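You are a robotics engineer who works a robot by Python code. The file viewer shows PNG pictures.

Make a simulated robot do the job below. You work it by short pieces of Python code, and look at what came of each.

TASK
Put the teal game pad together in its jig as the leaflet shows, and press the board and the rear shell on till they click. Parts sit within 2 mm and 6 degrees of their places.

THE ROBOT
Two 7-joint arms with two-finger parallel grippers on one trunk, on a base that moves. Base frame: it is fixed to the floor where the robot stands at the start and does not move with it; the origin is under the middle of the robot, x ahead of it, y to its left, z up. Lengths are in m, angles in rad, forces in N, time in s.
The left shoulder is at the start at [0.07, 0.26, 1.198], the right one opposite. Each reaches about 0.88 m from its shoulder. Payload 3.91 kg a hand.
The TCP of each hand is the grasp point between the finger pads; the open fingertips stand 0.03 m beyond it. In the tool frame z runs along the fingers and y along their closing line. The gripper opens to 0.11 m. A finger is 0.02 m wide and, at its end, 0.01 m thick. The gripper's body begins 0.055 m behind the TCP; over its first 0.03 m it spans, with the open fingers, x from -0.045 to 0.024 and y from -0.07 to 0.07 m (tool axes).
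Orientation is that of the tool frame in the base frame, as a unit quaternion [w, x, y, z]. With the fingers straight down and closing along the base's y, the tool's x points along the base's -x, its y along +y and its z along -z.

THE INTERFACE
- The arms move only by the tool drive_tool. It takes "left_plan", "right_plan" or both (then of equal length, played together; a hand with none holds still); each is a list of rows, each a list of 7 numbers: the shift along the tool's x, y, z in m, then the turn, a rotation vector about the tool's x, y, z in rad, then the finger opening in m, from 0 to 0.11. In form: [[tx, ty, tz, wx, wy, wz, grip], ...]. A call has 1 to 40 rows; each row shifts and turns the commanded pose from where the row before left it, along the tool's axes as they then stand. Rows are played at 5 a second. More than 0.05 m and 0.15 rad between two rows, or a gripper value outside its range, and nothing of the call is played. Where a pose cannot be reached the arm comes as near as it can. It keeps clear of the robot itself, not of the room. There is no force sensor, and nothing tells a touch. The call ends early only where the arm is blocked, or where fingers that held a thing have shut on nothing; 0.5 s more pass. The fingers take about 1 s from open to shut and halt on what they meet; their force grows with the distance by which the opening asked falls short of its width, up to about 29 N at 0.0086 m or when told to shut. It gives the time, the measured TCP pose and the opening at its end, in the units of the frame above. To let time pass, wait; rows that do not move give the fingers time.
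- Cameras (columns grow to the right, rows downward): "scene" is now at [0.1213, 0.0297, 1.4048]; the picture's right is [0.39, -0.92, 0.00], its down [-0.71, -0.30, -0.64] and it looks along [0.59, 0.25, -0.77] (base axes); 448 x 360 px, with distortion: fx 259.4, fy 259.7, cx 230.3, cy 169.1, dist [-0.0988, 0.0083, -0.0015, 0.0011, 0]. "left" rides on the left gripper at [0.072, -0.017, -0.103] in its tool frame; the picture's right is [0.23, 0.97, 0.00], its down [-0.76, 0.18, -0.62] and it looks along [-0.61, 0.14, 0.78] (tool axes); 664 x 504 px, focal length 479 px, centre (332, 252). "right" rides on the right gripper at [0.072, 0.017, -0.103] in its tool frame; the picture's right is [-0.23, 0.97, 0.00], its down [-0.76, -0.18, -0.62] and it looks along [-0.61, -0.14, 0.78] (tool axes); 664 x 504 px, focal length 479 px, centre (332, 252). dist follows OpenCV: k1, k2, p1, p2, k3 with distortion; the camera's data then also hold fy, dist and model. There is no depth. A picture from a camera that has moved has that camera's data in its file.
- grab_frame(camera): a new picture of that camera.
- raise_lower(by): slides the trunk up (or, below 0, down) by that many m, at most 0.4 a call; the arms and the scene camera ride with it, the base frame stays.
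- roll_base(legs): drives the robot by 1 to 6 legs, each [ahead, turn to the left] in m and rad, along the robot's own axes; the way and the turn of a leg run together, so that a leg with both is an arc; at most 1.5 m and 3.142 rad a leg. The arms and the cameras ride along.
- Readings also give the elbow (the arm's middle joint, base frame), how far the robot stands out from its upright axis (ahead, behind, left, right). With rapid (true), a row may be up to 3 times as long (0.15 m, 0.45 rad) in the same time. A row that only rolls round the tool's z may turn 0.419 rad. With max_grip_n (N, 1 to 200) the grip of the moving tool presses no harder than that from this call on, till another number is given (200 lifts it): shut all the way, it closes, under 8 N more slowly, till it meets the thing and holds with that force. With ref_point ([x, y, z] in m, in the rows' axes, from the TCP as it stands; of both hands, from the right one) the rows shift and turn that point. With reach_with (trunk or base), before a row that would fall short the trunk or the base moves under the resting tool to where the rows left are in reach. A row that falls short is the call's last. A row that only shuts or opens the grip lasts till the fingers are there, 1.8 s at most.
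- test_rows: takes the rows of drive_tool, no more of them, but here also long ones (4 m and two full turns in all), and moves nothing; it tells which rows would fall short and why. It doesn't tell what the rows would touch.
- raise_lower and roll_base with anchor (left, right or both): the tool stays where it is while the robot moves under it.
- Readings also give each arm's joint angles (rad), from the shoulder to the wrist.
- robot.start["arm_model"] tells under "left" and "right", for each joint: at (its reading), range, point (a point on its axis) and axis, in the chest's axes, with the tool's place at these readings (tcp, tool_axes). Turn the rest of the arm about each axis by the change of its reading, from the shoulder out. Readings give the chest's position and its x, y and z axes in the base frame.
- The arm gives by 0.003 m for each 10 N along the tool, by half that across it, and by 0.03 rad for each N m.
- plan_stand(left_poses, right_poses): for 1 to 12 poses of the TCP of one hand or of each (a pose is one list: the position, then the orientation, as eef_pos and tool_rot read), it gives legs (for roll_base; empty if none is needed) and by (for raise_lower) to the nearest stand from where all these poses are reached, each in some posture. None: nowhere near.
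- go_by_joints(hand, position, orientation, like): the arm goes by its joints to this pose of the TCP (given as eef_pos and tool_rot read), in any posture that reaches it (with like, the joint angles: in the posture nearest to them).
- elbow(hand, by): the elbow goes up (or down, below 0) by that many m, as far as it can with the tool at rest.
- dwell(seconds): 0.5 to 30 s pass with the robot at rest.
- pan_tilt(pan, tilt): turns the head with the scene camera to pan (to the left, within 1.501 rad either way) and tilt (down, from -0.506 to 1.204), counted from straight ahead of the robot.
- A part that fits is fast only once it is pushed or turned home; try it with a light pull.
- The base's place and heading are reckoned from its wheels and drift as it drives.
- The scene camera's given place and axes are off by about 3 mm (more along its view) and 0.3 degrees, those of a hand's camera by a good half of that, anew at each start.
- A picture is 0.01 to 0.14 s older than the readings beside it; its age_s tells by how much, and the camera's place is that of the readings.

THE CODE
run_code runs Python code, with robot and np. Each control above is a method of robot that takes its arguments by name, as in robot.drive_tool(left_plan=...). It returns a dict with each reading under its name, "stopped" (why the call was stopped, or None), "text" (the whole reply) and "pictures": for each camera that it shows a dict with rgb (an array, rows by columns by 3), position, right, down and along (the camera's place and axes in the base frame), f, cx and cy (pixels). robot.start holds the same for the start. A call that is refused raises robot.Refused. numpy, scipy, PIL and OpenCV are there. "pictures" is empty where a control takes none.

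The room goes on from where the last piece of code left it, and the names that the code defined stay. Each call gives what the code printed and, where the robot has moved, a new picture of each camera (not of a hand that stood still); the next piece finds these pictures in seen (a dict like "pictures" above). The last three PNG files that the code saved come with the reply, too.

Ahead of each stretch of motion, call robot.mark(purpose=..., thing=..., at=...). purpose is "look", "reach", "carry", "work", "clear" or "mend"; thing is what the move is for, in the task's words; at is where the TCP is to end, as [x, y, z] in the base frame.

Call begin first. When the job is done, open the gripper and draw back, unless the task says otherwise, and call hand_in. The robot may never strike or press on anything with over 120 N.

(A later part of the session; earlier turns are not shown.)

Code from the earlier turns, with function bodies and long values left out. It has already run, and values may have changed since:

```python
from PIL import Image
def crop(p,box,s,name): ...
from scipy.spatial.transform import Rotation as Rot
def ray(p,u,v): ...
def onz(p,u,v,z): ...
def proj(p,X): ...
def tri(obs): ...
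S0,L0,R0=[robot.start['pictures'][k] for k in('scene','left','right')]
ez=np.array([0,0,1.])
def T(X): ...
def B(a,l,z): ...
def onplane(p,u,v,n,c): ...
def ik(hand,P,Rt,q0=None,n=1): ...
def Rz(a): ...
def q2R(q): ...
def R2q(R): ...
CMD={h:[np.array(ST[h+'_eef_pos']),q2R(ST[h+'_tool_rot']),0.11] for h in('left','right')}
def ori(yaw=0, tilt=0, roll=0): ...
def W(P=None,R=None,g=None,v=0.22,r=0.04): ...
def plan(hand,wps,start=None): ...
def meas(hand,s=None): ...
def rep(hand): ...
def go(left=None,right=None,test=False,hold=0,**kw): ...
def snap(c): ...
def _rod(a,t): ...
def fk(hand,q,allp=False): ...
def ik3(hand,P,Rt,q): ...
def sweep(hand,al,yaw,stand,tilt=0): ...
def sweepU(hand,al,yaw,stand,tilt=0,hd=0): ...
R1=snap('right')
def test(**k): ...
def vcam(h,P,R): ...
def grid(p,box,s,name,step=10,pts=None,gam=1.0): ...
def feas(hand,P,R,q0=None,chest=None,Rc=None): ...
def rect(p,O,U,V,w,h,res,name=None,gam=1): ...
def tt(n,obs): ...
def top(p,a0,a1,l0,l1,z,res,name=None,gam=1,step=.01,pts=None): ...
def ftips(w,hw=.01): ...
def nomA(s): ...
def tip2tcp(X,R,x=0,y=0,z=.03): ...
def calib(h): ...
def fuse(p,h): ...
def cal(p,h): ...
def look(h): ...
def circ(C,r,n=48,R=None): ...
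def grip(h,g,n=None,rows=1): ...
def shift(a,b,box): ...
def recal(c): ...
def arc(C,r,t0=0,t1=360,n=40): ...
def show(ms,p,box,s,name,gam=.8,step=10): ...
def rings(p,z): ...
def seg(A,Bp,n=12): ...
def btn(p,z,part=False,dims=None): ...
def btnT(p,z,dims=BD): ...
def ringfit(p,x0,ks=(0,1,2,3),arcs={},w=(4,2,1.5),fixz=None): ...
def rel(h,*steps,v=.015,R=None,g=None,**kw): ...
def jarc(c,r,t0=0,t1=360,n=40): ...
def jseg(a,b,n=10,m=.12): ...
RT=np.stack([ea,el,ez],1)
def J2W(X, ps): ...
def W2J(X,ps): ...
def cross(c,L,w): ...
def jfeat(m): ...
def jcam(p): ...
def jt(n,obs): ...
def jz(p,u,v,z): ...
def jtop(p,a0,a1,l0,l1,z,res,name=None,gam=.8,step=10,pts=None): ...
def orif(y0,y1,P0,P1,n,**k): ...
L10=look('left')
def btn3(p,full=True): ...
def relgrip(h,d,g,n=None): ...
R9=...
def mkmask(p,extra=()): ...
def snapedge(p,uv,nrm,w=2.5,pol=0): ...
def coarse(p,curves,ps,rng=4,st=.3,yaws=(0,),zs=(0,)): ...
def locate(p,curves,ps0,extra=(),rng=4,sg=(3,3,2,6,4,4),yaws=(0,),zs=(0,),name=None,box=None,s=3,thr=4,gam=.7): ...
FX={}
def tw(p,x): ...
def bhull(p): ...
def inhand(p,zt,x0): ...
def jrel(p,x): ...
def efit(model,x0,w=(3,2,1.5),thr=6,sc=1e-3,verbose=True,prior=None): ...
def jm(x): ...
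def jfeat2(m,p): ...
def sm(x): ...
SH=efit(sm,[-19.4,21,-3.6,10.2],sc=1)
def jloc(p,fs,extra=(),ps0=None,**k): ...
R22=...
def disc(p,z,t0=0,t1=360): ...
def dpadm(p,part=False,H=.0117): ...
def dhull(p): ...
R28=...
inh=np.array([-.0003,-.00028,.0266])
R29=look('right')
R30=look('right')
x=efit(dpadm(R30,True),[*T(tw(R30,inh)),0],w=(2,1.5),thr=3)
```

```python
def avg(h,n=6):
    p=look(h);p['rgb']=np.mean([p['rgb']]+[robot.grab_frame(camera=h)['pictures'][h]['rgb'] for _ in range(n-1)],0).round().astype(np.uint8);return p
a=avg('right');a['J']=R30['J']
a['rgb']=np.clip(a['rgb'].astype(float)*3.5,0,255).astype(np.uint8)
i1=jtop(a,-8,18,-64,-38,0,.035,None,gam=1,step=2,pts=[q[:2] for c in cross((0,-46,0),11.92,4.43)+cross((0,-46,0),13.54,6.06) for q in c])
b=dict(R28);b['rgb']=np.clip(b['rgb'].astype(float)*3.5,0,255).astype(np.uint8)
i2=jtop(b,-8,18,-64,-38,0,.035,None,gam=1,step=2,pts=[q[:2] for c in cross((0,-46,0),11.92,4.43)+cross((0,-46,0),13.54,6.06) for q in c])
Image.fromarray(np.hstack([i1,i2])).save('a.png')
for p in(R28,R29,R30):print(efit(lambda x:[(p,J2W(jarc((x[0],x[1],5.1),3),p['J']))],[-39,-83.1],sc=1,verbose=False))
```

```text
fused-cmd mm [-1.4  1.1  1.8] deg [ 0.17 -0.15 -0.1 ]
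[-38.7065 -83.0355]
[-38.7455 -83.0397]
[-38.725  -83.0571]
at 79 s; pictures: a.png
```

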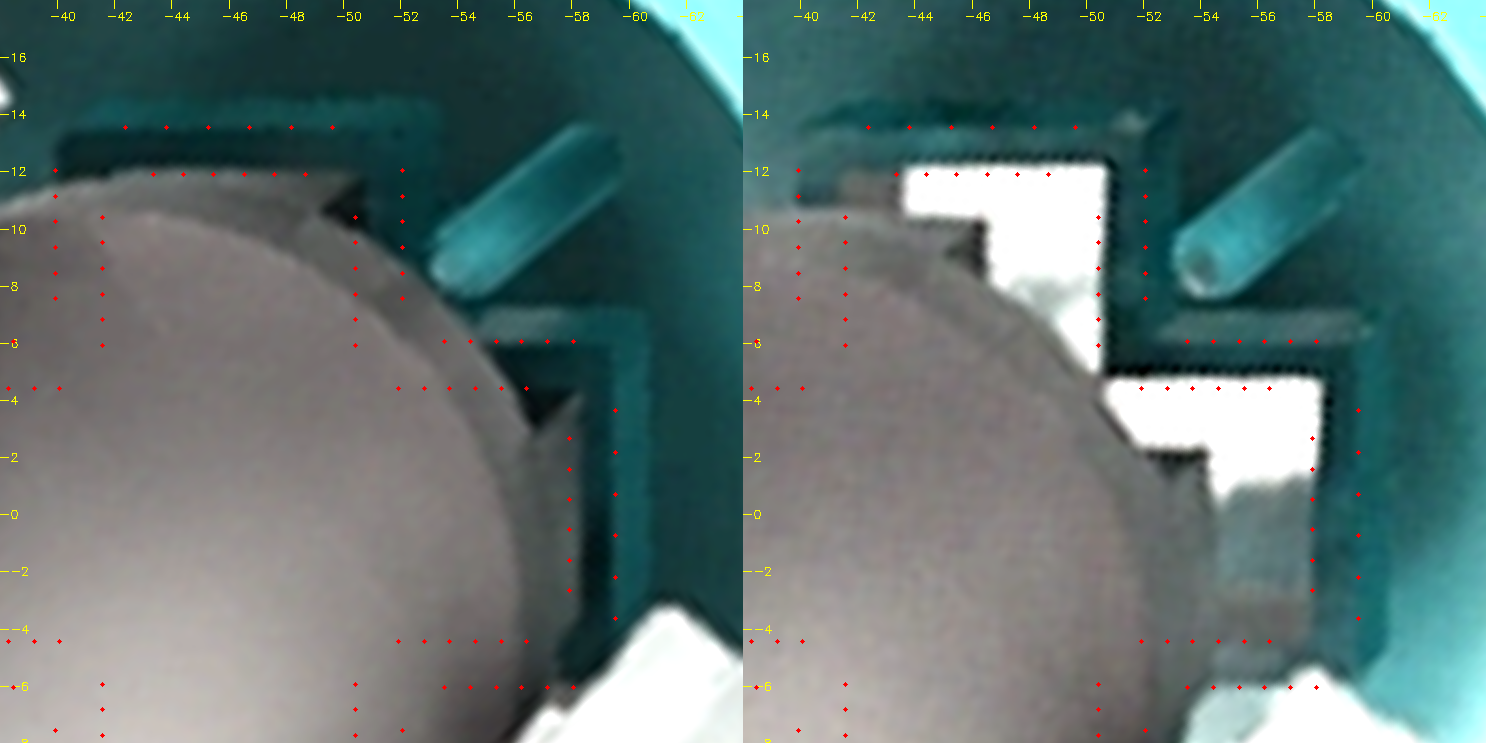

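```python
rel('right',(-.2,.2,2.0),v=.006)
R31=avg('right')
jloc(R31,'XTsFNn',dhull(R31))
print(jrel(R31,inh),jrel(R31,ftips(.047))[:,2])
x=efit(dpadm(R31,True),[*T(tw(R31,inh)),0],w=(2,1.5),thr=3);print('in tool',R31['R'].T@(B(*x[:3])-R31['tcp'])*1e3,W2J(B(*x[:3]),R31['J']))
def dview(p):
    a=dict(p);a['rgb']=np.clip(a['rgb'].astype(float)*3.5,0,255).astype(np.uint8)
    jtop(a,-8,18,-64,-38,0,.04,'a.png',gam=1,step=2,pts=[q[:2] for c in cross((0,-46,0),11.92,4.43)+cross((0,-46,0),13.54,6.06) for q in c])
dview(R31)
```

```text
right t 80.2 T [0.5382 0.1086 0.923 ] err mm [-1.1648  1.3463 -0.6284] rot err deg [ 0.2  -0.1  -0.02] w 0.0258 q [1.55, -0.082, -1.979, 1.435, -1.162, 0.03, 0.827] elbow [ 0.5341 -0.1102  1.2823] chest z 1.3021
fused-cmd mm [-1.5  1.2  0.2] deg [ 0.25 -0.1  -0.07]
pose [538.17 155.04 885.06  -2.48  -1.5   -2.72]
 med 0.12 104
[ -0.201  -46.1219  12.1083] [8.7562 8.845  8.5668 8.6555]
fit [538.09 108.61 897.91  12.34] n 114 med 0.13
in tool [ 0.114  -0.1851 25.9281] [  0.0679 -46.4551  12.7779]
at 80 s; pictures: scene, a.png
```

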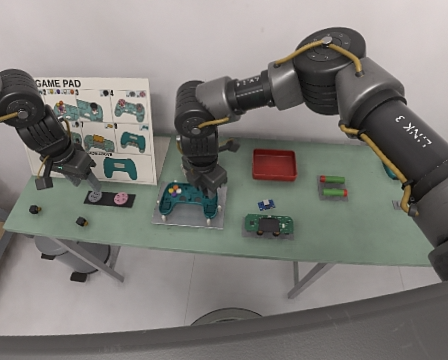

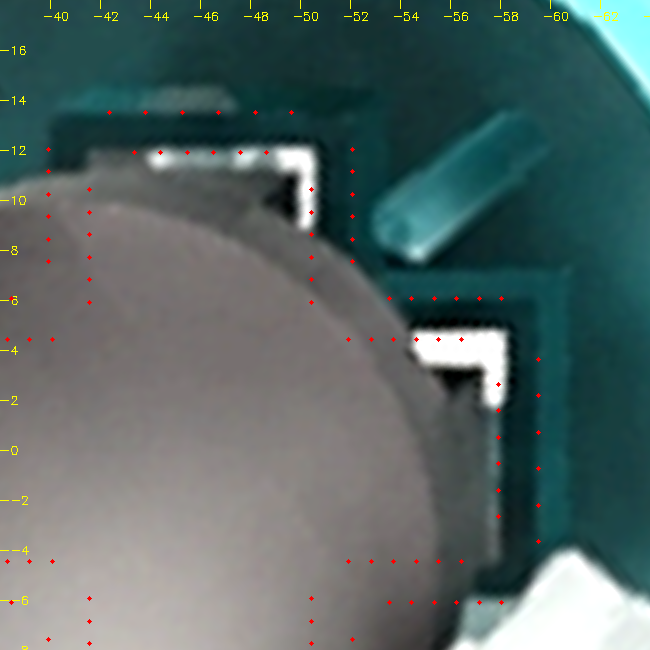

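```python
rel('right',(0,.2,-2.4),v=.006)
R32=avg('right')
jloc(R32,'XTsFNn',dhull(R32))
print(jrel(R32,inh),jrel(R32,ftips(.047))[:,2])
x=efit(dpadm(R32,True),[*T(tw(R32,inh)),0],w=(2,1.5),thr=3);print('in tool',R32['R'].T@(B(*x[:3])-R32['tcp'])*1e3,W2J(B(*x[:3]),R32['J']))
dview(R32)
```

```text
right t 81.1 T [0.5396 0.1084 0.9209] err mm [ 0.2357  0.9498 -0.3284] rot err deg [ 0.2  -0.1  -0.13] w 0.0258 q [1.546, -0.084, -1.981, 1.431, -1.162, 0.028, 0.827] elbow [ 0.5336 -0.1084  1.2791] chest z 1.3021
fused-cmd mm [-0.1  1.5  0.8] deg [ 0.17 -0.16 -0.14]
pose [540.33 154.89 884.87  -2.91  -1.52  -1.53]
 med 0.11 104
[ -0.888  -45.5109  10.5371] [7.2195 7.2554 7.0153 7.0512]
fit [539.51 109.16 895.99  -4.36] n 106 med 0.14
in tool [ 0.0185 -0.2247 26.0851] [ -0.6716 -45.7528  11.0512]
at 81 s; pictures: scene, a.png
```

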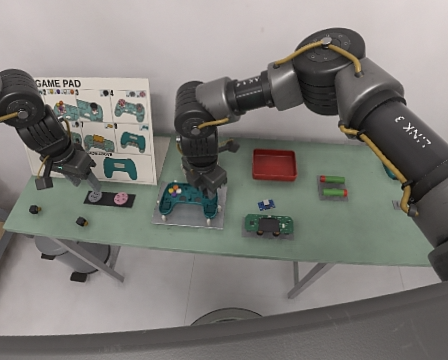

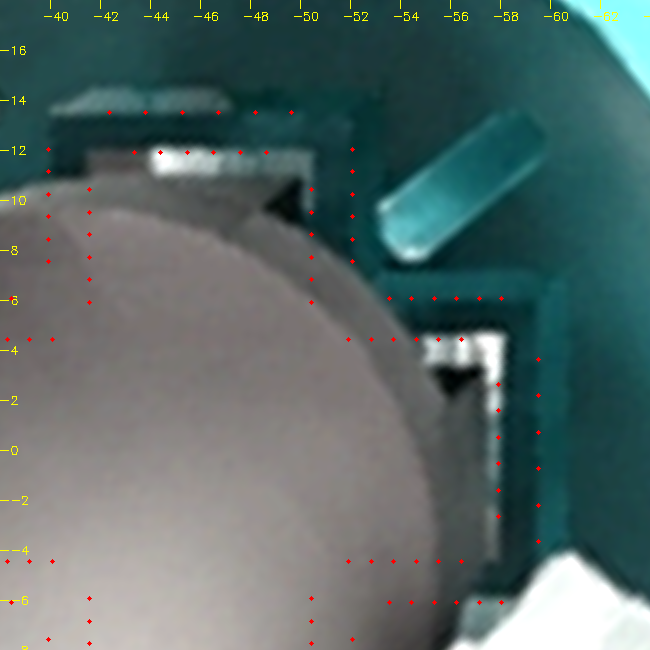

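```python
rel('right',(.8,-.2,-.2),(-.15,0,-1.2),v=.004)
R33=avg('right')
jloc(R33,'XTsFNn',dhull(R33))
print(jrel(R33,inh),jrel(R33,ftips(.047))[:,2])
x=efit(dpadm(R33,True),[*T(tw(R33,inh)),0],w=(2,1.5),thr=3);print('in tool',R33['R'].T@(B(*x[:3])-R33['tcp'])*1e3,W2J(B(*x[:3]),R33['J']))
dview(R33)
```

```text
right t 82.0 T [0.5394 0.1095 0.9196] err mm [-0.617   2.2493 -0.2284] rot err deg [ 0.2  -0.1  -0.13] w 0.0258 q [1.543, -0.086, -1.983, 1.421, -1.159, 0.028, 0.82] elbow [ 0.5327 -0.1057  1.2779] chest z 1.3021
fused-cmd mm [-1.1  2.7  0.7] deg [ 0.21 -0.14 -0.19]
pose [538.81 155.88 884.84   2.09  -1.5   -2.41]
 med 0.12 111
[  0.0005 -45.5188   8.9894] [5.6512 5.7134 5.4614 5.5236]
fit [538.89 110.28 894.06   3.21] n 115 med 0.12
in tool [-0.2345 -0.2179 26.4416] [  0.0133 -45.6089   9.1474]
at 82 s; pictures: scene, a.png
```

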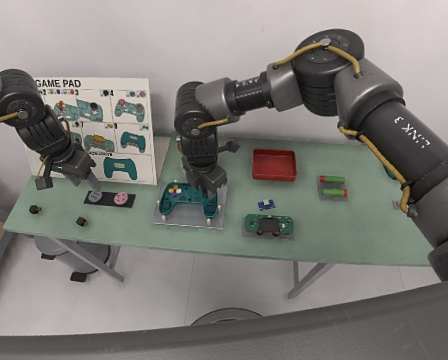

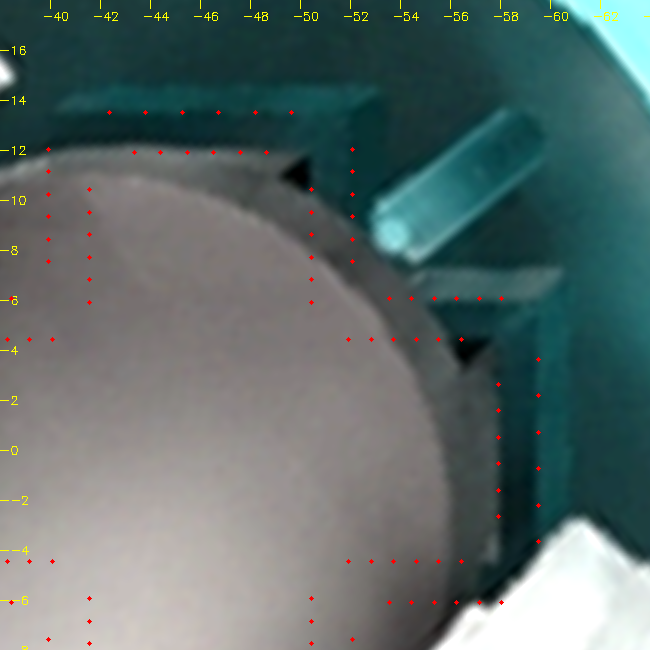

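```python
robot.mark(purpose="clear",thing="D-pad",at=list(CMD['right'][0]+ez*.04))
grip('right',.0295)
rel('right',(0,0,8),(0,0,32),v=.06)
R34=look('right')
jloc(R34,'TtSsFNn',name='a.png',box=(200,0,480,200),s=5,gam=.55)
x=efit(lambda x:[(R34,J2W(jarc((x[0],x[1],3.7),x[2]),R34['J']))],[0,-46,13.5],sc=1,thr=3)
grid(R34,(260,40,410,170),6,'b.png',gam=.5,pts=[proj(R34,J2W(jarc((0,-46,3.7),13.5),R34['J']))]);
```

```text
right t 82.9 T [0.5389 0.1091 0.9194] err mm [-1.1401  1.88   -0.4284] rot err deg [ 0.2  -0.1  -0.02] w 0.0302 q [1.543, -0.086, -1.983, 1.424, -1.159, 0.026, 0.822] elbow [ 0.5373 -0.1096  1.2775] chest z 1.3021
right t 84.4 T [0.5399 0.1097 0.9587] err mm [-0.1217  2.5226 -1.1284] rot err deg [ 0.2  -0.1  -0.13] w 0.0302 q [1.609, -0.066, -1.929, 1.484, -1.213, 0.066, 0.855] elbow [ 0.5374 -0.1125  1.3038] chest z 1.3021
fused-cmd mm [-0.2  3.  -0.1] deg [ 0.18 -0.15 -0.16]
pose [539.73 156.49 884.18   2.94  -1.13  -1.62]
 med 0.09 146
fit [ -0.09 -46.14  13.49] n 39 med 0.07
at 84 s; pictures: scene, right, a.png, b.png
```

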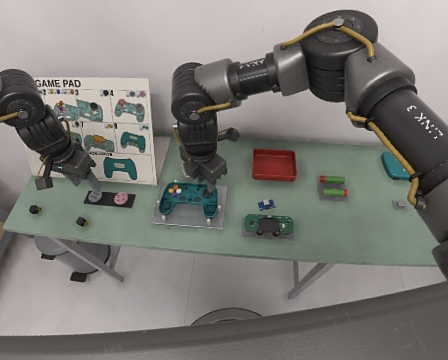

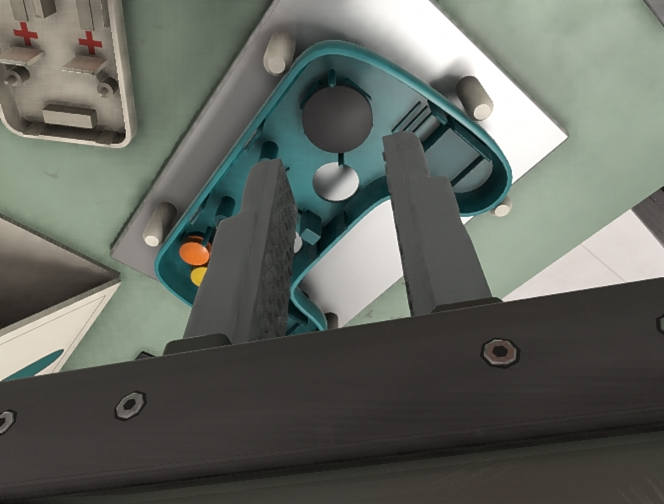

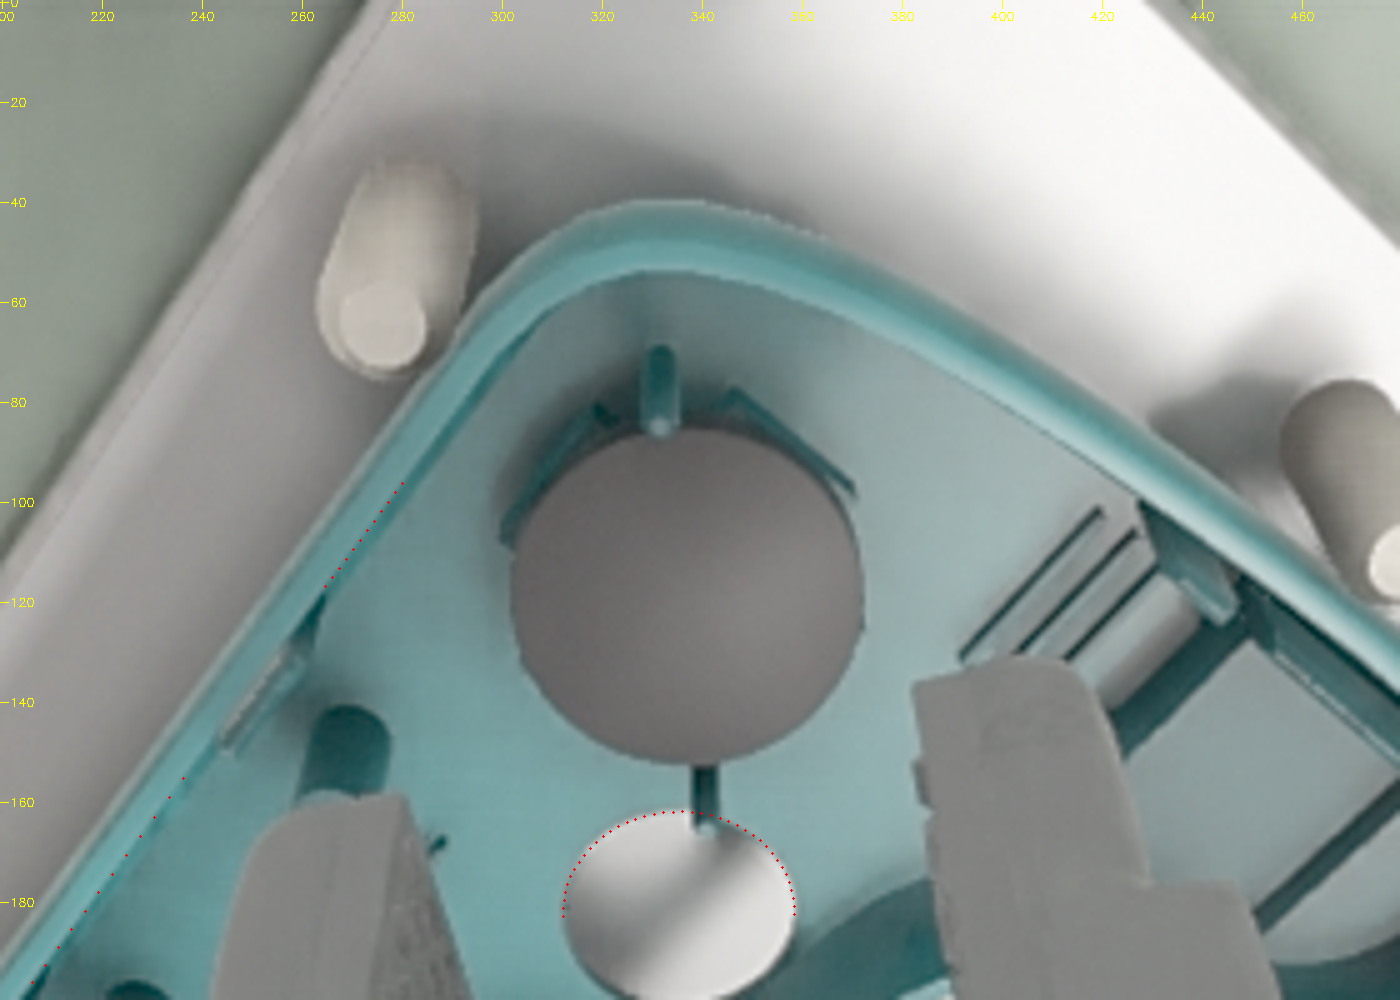

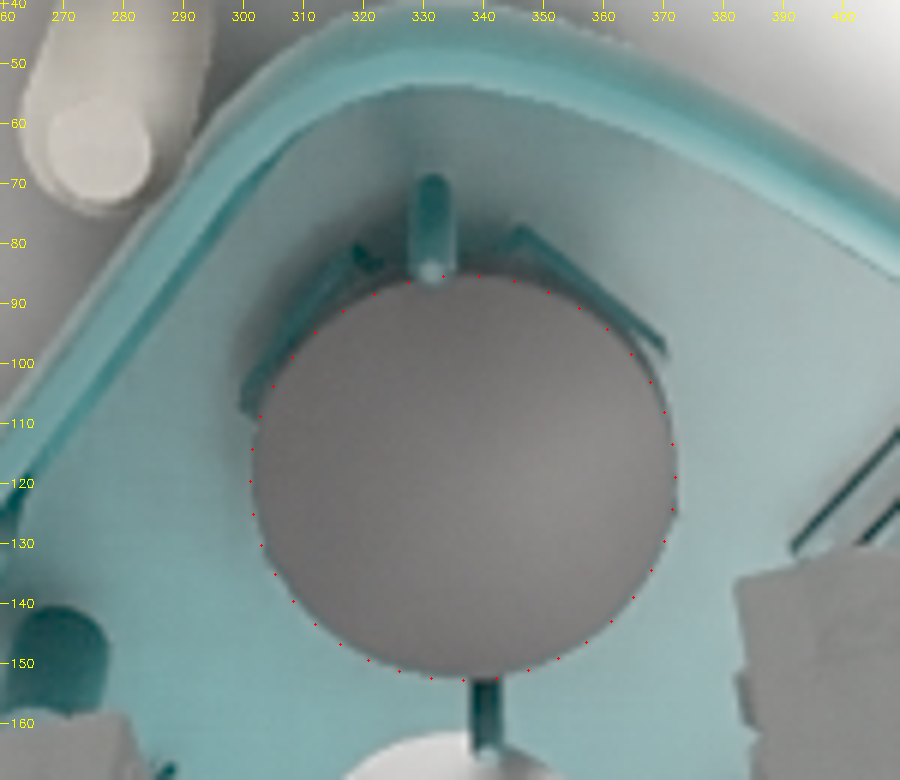

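```python
for z in(.862,.866,.87):
    g=[T(onz(L10,*uv,z)) for uv in((385.8,82),(355,146.5))];k=[T(onz(L10,*uv,z)) for uv in((221.3,95.3),(155.7,115.5))]
    print(z,'grey',(g[0]+g[1])/2,np.linalg.norm(g[0]-g[1]),np.degrees(np.arctan2(*(g[1]-g[0])[1::-1])),'pink',(k[0]+k[1])/2,np.linalg.norm(k[0]-k[1]),np.degrees(np.arctan2(*(k[1]-k[0])[1::-1])))
tt('mat',[(L10,127.5,136),(R9,103,181),(R22,560,189)]);tt('mat',[(L10,106.5,42.5),(R9,148,258),(R22,655,125)]);tt('hole',[(L10,155.7,115.5),(R9,70.5,236.5)])
grid(L10,(310,55,440,170),7,'a.png',gam=.7);
i1=grid(R9,(0,190,120,300),6,None,gam=.6);i2=grid(R22,(564,150,664,260),6,None,gam=.6);Image.fromarray(np.hstack([i1,i2])).save('b.png')
```

```text
0.862 grey [0.5137 0.4377 0.862 ] 0.03380281359133236 -19.15190358427017 pink [0.5134 0.3538 0.862 ] 0.03338883430334804 -70.24466765975198
0.866 grey [0.512  0.4373 0.866 ] 0.03317180735288657 -19.15190358427005 pink [0.5117 0.3549 0.866 ] 0.03276555592792763 -70.24466765975203
0.87 grey [0.5104 0.4369 0.87  ] 0.0325408011144409 -19.15190358426995 pink [0.5101 0.3561 0.87  ] 0.03214227755250731 -70.24466765975168
mat [0.531  0.3216 0.8601] [0.3 0.5 0.4]
mat [0.4876 0.3217 0.8608] [0.7 0.9 0.4]
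hole [0.5141 0.3417 0.8727] [0.4 0.4]
at 84 s; pictures: a.png, b.png
```

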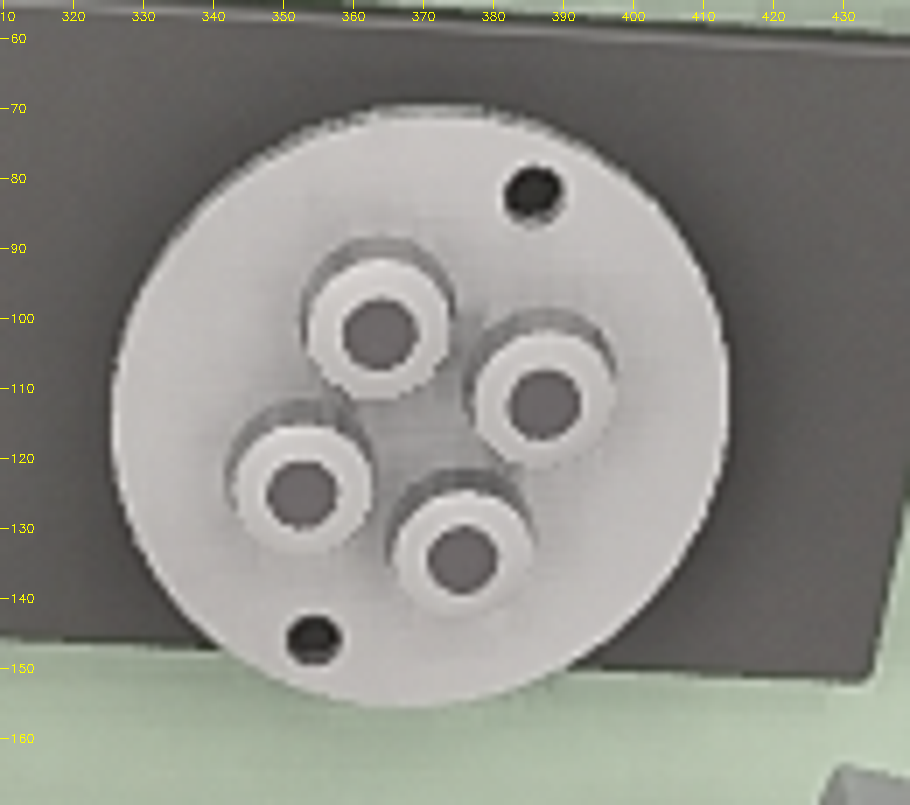

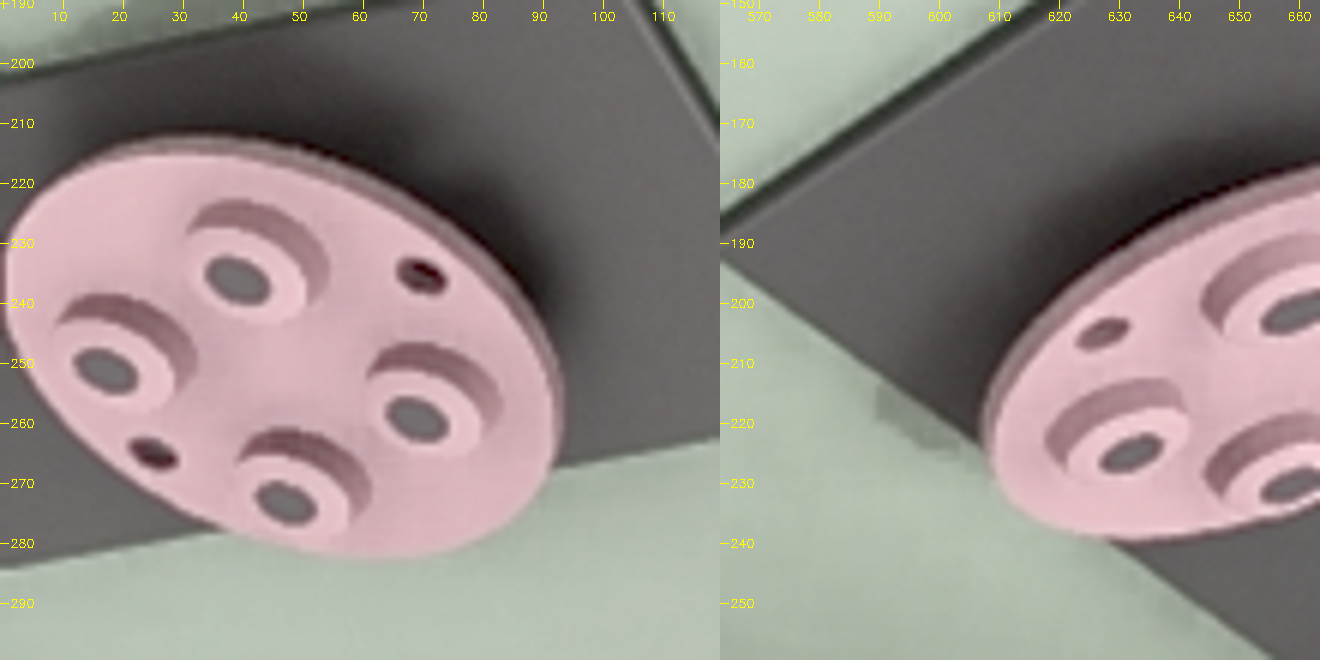

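```python
i1=top(R0,.425,.515,-.135,.025,.888,.00012,None,.6);i2=top(R1,.425,.515,-.135,.025,.888,.00012,None,.6)
Image.fromarray(i1).save('a.png');Image.fromarray(i2).save('b.png')
S7=snap('scene');grid(S7,(235,190,305,245),14,'c.png',gam=.7);
```

```text
at 84 s; pictures: a.png, b.png, c.png
```

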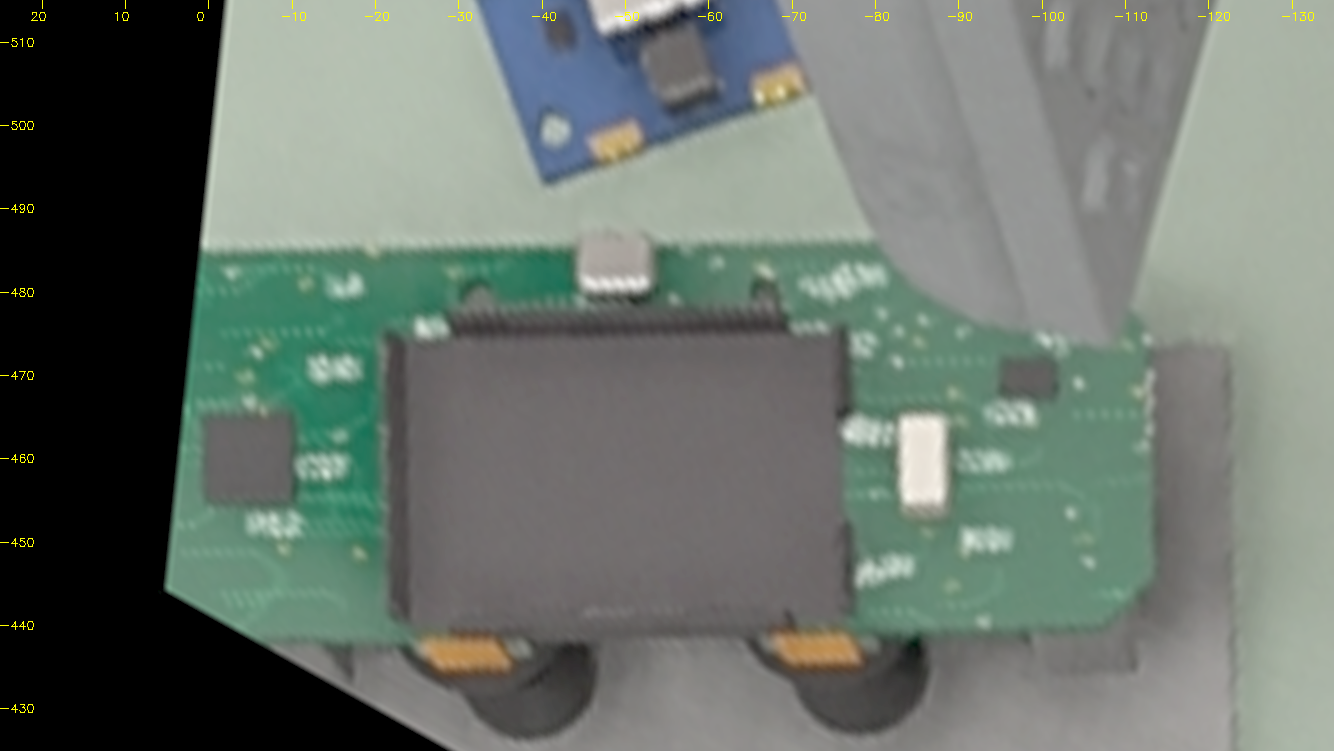

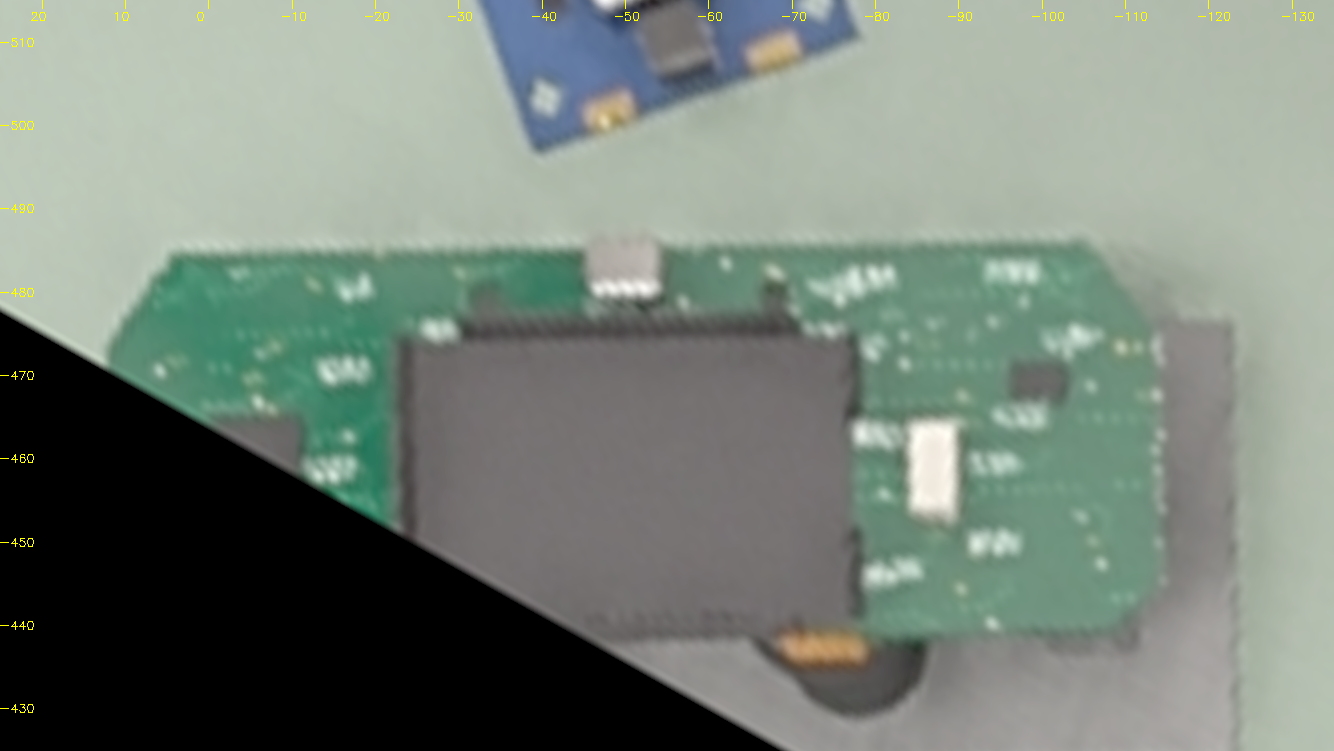

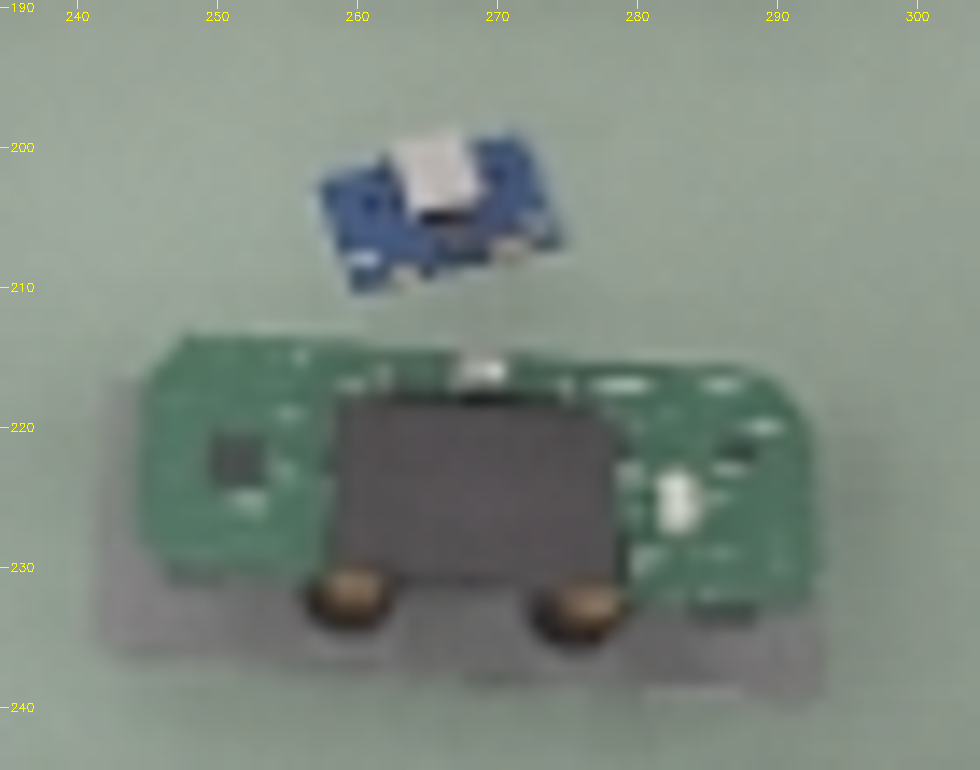

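```python
Xg=B(.5095,.4367,.872);Rg=ori(-90+25.8,0)
offL=CMD['left'][0]-L10['tcp']
Ph=tip2tcp(Xg+ez*.016,Rg)+offL
wl=[W(Ph+ez*.02,Rg,.05,v=.1,r=.015),W(Ph,v=.06)]
wr=[W(B(.464,-.061,.955),ori(90,0),.062,v=.15)]
o=go(left=wl,right=wr,test=True)
if 'every row' in o['text']:
    robot.mark(purpose="reach",thing="grey rubber pad",at=list(Xg+ez*.0277))
    go(left=wl,right=wr);L11=look('left');R35=look('right')
    grid(L11,(250,60,420,220),6,'a.png',gam=.7,pts=[proj(L11,circ(Xg,.02))])
```

```text
10 rows: every row is in reach
left t 86.9 T [0.5092 0.4363 0.9194] err mm [-1.182  -0.1053 -0.1953] rot err deg [-0.34  0.13  0.29] w 0.0497 q [1.646, 0.677, -2.162, 1.623, -1.025, 0.035, 1.187] elbow [0.3398 0.5441 1.3063] chest z 1.2986
right t 86.9 T [ 0.4635 -0.0593  0.9563] err mm [-0.5427  1.7117  1.3   ] rot err deg [ 0.21  0.3  -0.11] w 0.0619 q [1.621, 0.311, -1.979, 2.189, -1.213, -0.18, 2.04] elbow [ 0.5607 -0.2547  1.3073] chest z 1.2986
fused-cmd mm [-1.5 -0.  -0.6] deg [-0.23  0.16  0.29]
fused-cmd mm [-0.9  1.8  1.7] deg [ 0.18  0.29 -0.15]
at 87 s; pictures: scene, right, left, a.png
```

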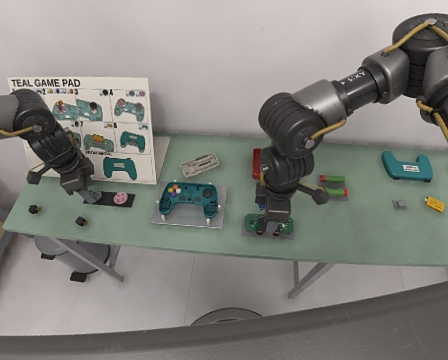

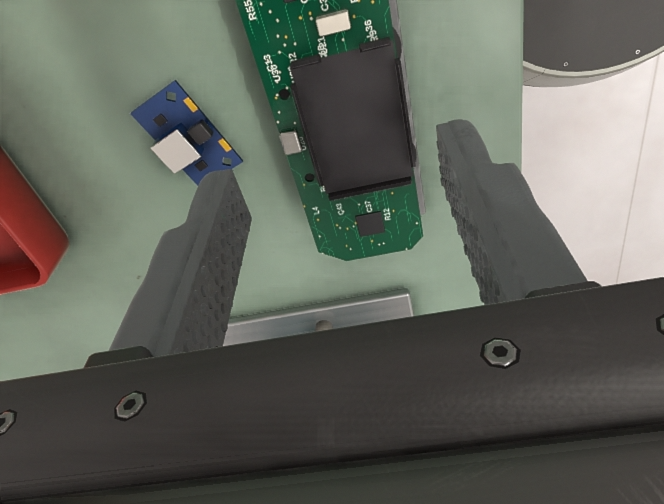

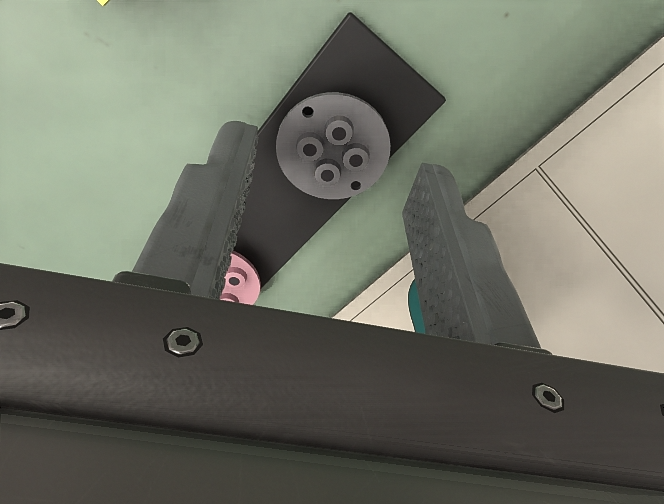

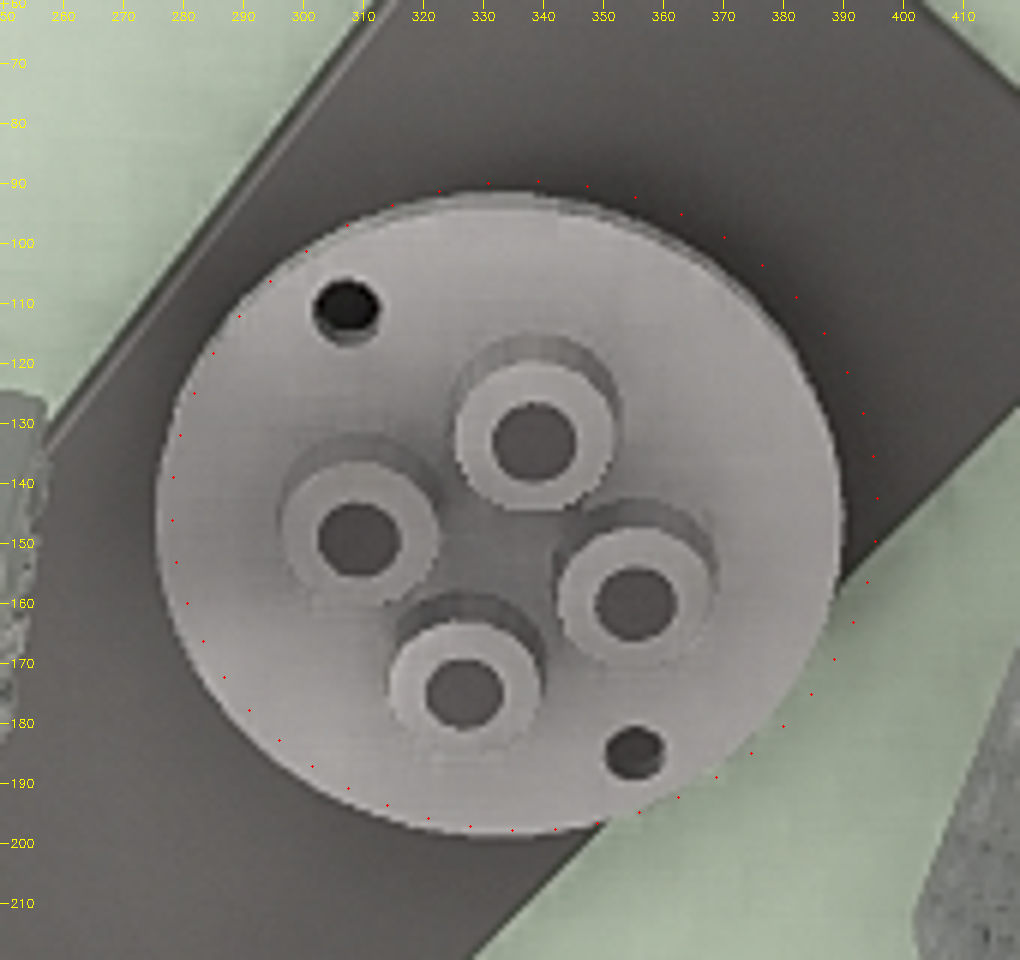

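```python
def padf(p,ps,m,rd,part=False):
    r,rh,zd,rdot=m;c=W2J(p['position'],ps);t=np.degrees(np.arctan2(c[1],c[0]));e=110 if part else 92
    F=[jarc((0,0,0),r,t+e,t+360-e,50),jarc((0,0,0),r,t-50,t+50,20)]
    F+=[jarc((s*11.314,-s*11.314,0),rh,t-95,t+95,20) for s in(1,-1)]
    F+=[jarc((rd*np.cos(k*np.pi/2),rd*np.sin(k*np.pi/2),zd),rdot,0,360,20) for k in range(4)]
    return F
c=T((onz(L11,307.3,111.3,.872)+onz(L11,355.3,185.5,.872))/2)*1e3
p0=np.array([*c,450.])
mod=lambda x:[(L11,J2W(f,x[:4])) for f in padf(L11,p0,x[4:8],x[8])]
x=efit(mod,[*p0,19.4,2,3,2.4,8],sc=1);PM=x[4:8];RDG=x[8];pg=x[:4];print(np.degrees(x[3]*1e-3))
c_=W2J(L11['position'],pg);t=np.degrees(np.arctan2(c_[1],c_[0]))
efit(lambda y:[(L11,J2W(jarc((0,0,y[0]),PM[0],t-45,t+45),pg))],[-1.8],w=(1,1),sc=1)
show(mod(x),L11,(260,75,410,210),6,'a.png');
```

```text
fit [508.86 435.22 871.65 437.45  19.82   1.62   4.08   2.3    7.99] n 190 med 0.13
25.06378842844557
numpy/_core/fromnumeric.py:3860: RuntimeWarning: Mean of empty slice.
  return _methods._mean(a, axis=axis, dtype=dtype,
numpy/_core/_methods.py:144: RuntimeWarning: invalid value encountered in scalar divide
  ret = ret.dtype.type(ret / rcount)
fit [-1.8] n 0 med nan
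at 87 s; pictures: a.png
```

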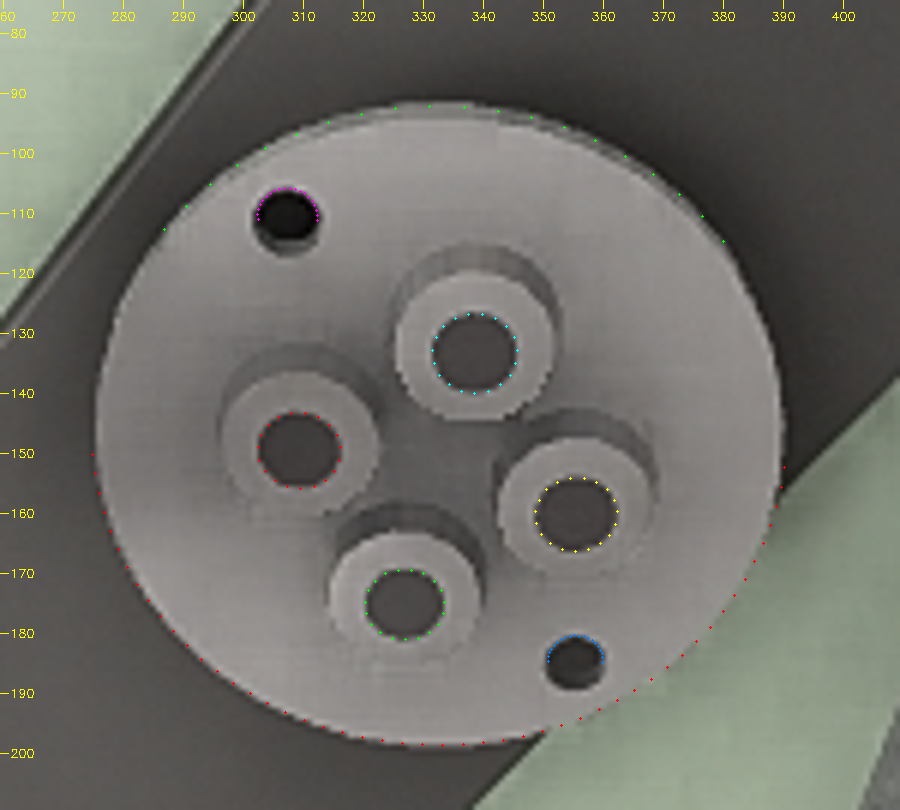

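```python
def padf(p,ps,m,rd,part=False):
    r,rh,zd,rdot,th=m;c=W2J(p['position'],ps);t=np.degrees(np.arctan2(c[1],c[0]));e=112 if part else 92
    F=[jarc((0,0,0),r,t+e,t+360-e,50),jarc((0,0,-th),r,t-180+e,t+180-e,40)]
    F+=[jarc((s*11.314,-s*11.314,0),rh,0,360,24) for s in(1,-1)]
    F+=[jarc((rd*np.cos(k*np.pi/2),rd*np.sin(k*np.pi/2),zd),rdot,0,360,20) for k in range(4)]
    return F
p0=np.array([*c,437.])
mod=lambda x:[(L11,J2W(f,x[:4])) for f in padf(L11,p0,x[4:9],x[9])]
x=efit(mod,[*p0,19.5,1.9,3.2,2.3,2,8],w=(1.25,1.25),sc=1);PM=x[4:9];RDG=x[9];pg=x[:4];print(np.degrees(x[3]*1e-3))
show(mod(x),L11,(260,75,410,210),6,'a.png');
```

```text
fit [509.07 434.96 871.68 438.26  19.57   1.86   3.39   2.31   2.08   8.02] n 218 med 0.07
25.1105779395573
at 87 s; pictures: a.png
```

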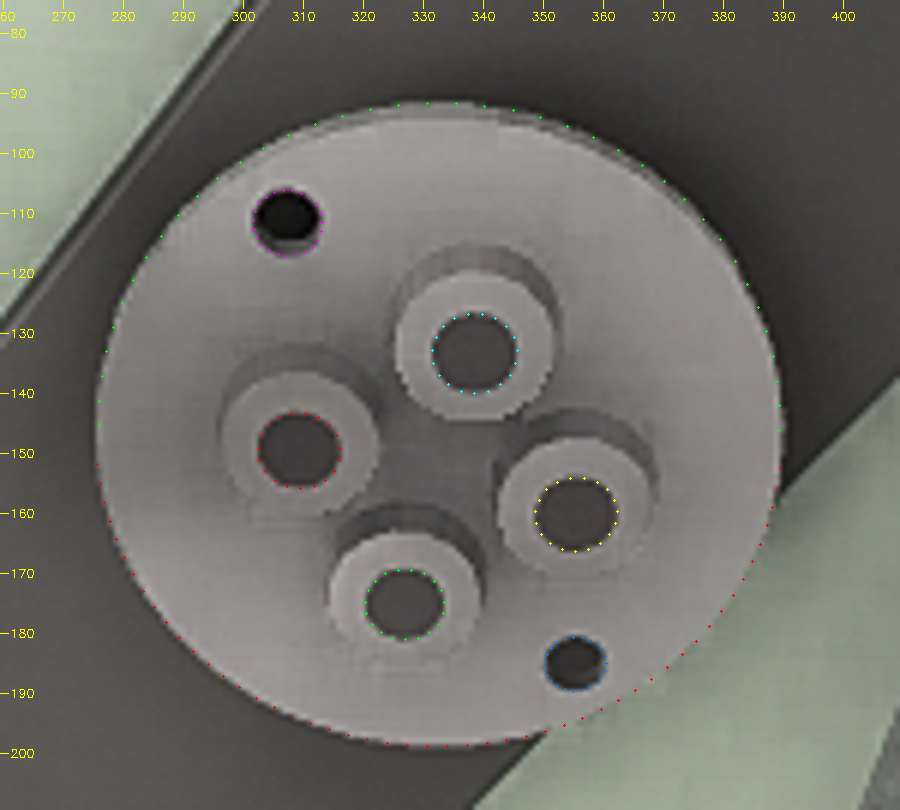

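```python
def ps2T(ps):
    ps=np.r_[ps,np.zeros(6-len(ps))];M=np.eye(4);M[:3,:3]=RT@Rot.from_rotvec(np.array([ps[4],ps[5],ps[3]])*1e-3).as_matrix();M[:3,3]=RT@ps[:3]*1e-3;return M
def T2ps(M):
    r=Rot.from_matrix(RT.T@M[:3,:3]).as_rotvec()*1e3;return np.r_[RT.T@M[:3,3]*1e3,r[2],r[0],r[1]]
def H4(P,R):M=np.eye(4);M[:3,:3]=R;M[:3,3]=P;return M
inv=np.linalg.inv
def toolT(p):return H4(p['tcp'],p['R'])
def padloc(p,ps0,rd,part=False,**k):
    ps0=np.r_[ps0,np.zeros(6-len(ps0))];k.setdefault('sg',(3,3,3,50,2,2));k.setdefault('rng',2)
    p['O']=locate(p,padf(p,ps0,PM,rd,part),ps0,**k);M=inv(toolT(p))@ps2T(p['O']);print(' med',efit.med,'in tool',M[:3,3]*1e3,'axis',M[:3,2]);return M
off=CMD['left'][0]-L11['tcp']
Pg=tip2tcp(J2W([0,0,-2.3],pg),L11['R'])
go(left=[W(Pg+off+ez*.008,None,.047,v=.04,r=.004),W(Pg+off,v=.025)])
L12=look('left');M=padloc(L12,pg,RDG,name='a.png')
```

```text
left t 88.3 T [0.5089 0.4354 0.8991] err mm [-1.7443  0.3248 -0.8741] rot err deg [-0.34  0.13  0.29] w 0.0465 q [1.6, 0.663, -2.162, 1.588, -0.997, 0.019, 1.173] elbow [0.3407 0.539  1.2944] chest z 1.2997
fused-cmd mm [-1.7  0.9 -1.1] deg [-0.25  0.19  0.34]
pose [508.73 435.15 871.63 437.15   0.01   0.09]
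 med 0.08 in tool [-0.5902 -0.4169 27.2748] axis [-0.0025 -0.0047 -1.    ]
at 88 s; pictures: scene, left, a.png
```

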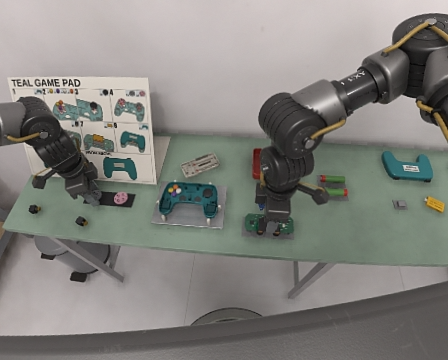

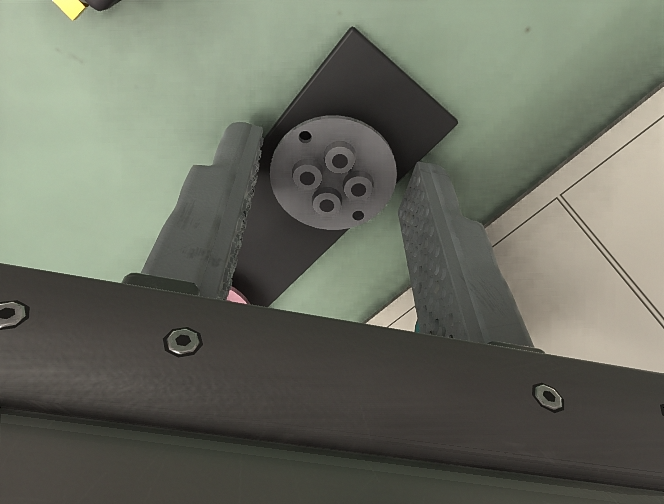

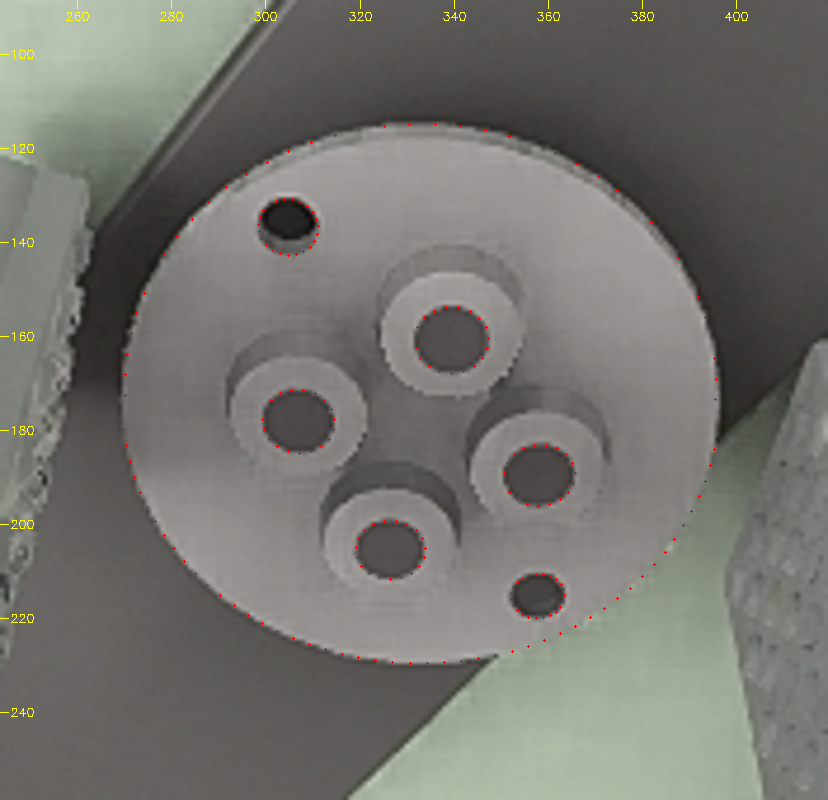

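```python
grip('left',0,n=8)
L13=look('left');M=padloc(L13,L12['O'],RDG,True,name='a.png',sg=(3,3,3,50,50,50))
```

```text
left t 89.5 T [0.5091 0.4356 0.8995] err mm [-1.4967  0.4614 -0.4741] rot err deg [-0.34  0.13  0.29] w 0.0381 q [1.6, 0.663, -2.162, 1.587, -0.998, 0.019, 1.171] elbow [0.3407 0.539  1.2944] chest z 1.2998
fused-cmd mm [-1.5  0.9 -0.6] deg [-0.25  0.19  0.35]
pose [509.43 435.27 872.16 436.58  -0.34  -1.42]
 med 0.09 in tool [-0.7699  0.0246 27.1942] axis [-0.0019 -0.0063 -1.    ]
at 90 s; pictures: scene, left, a.png
```

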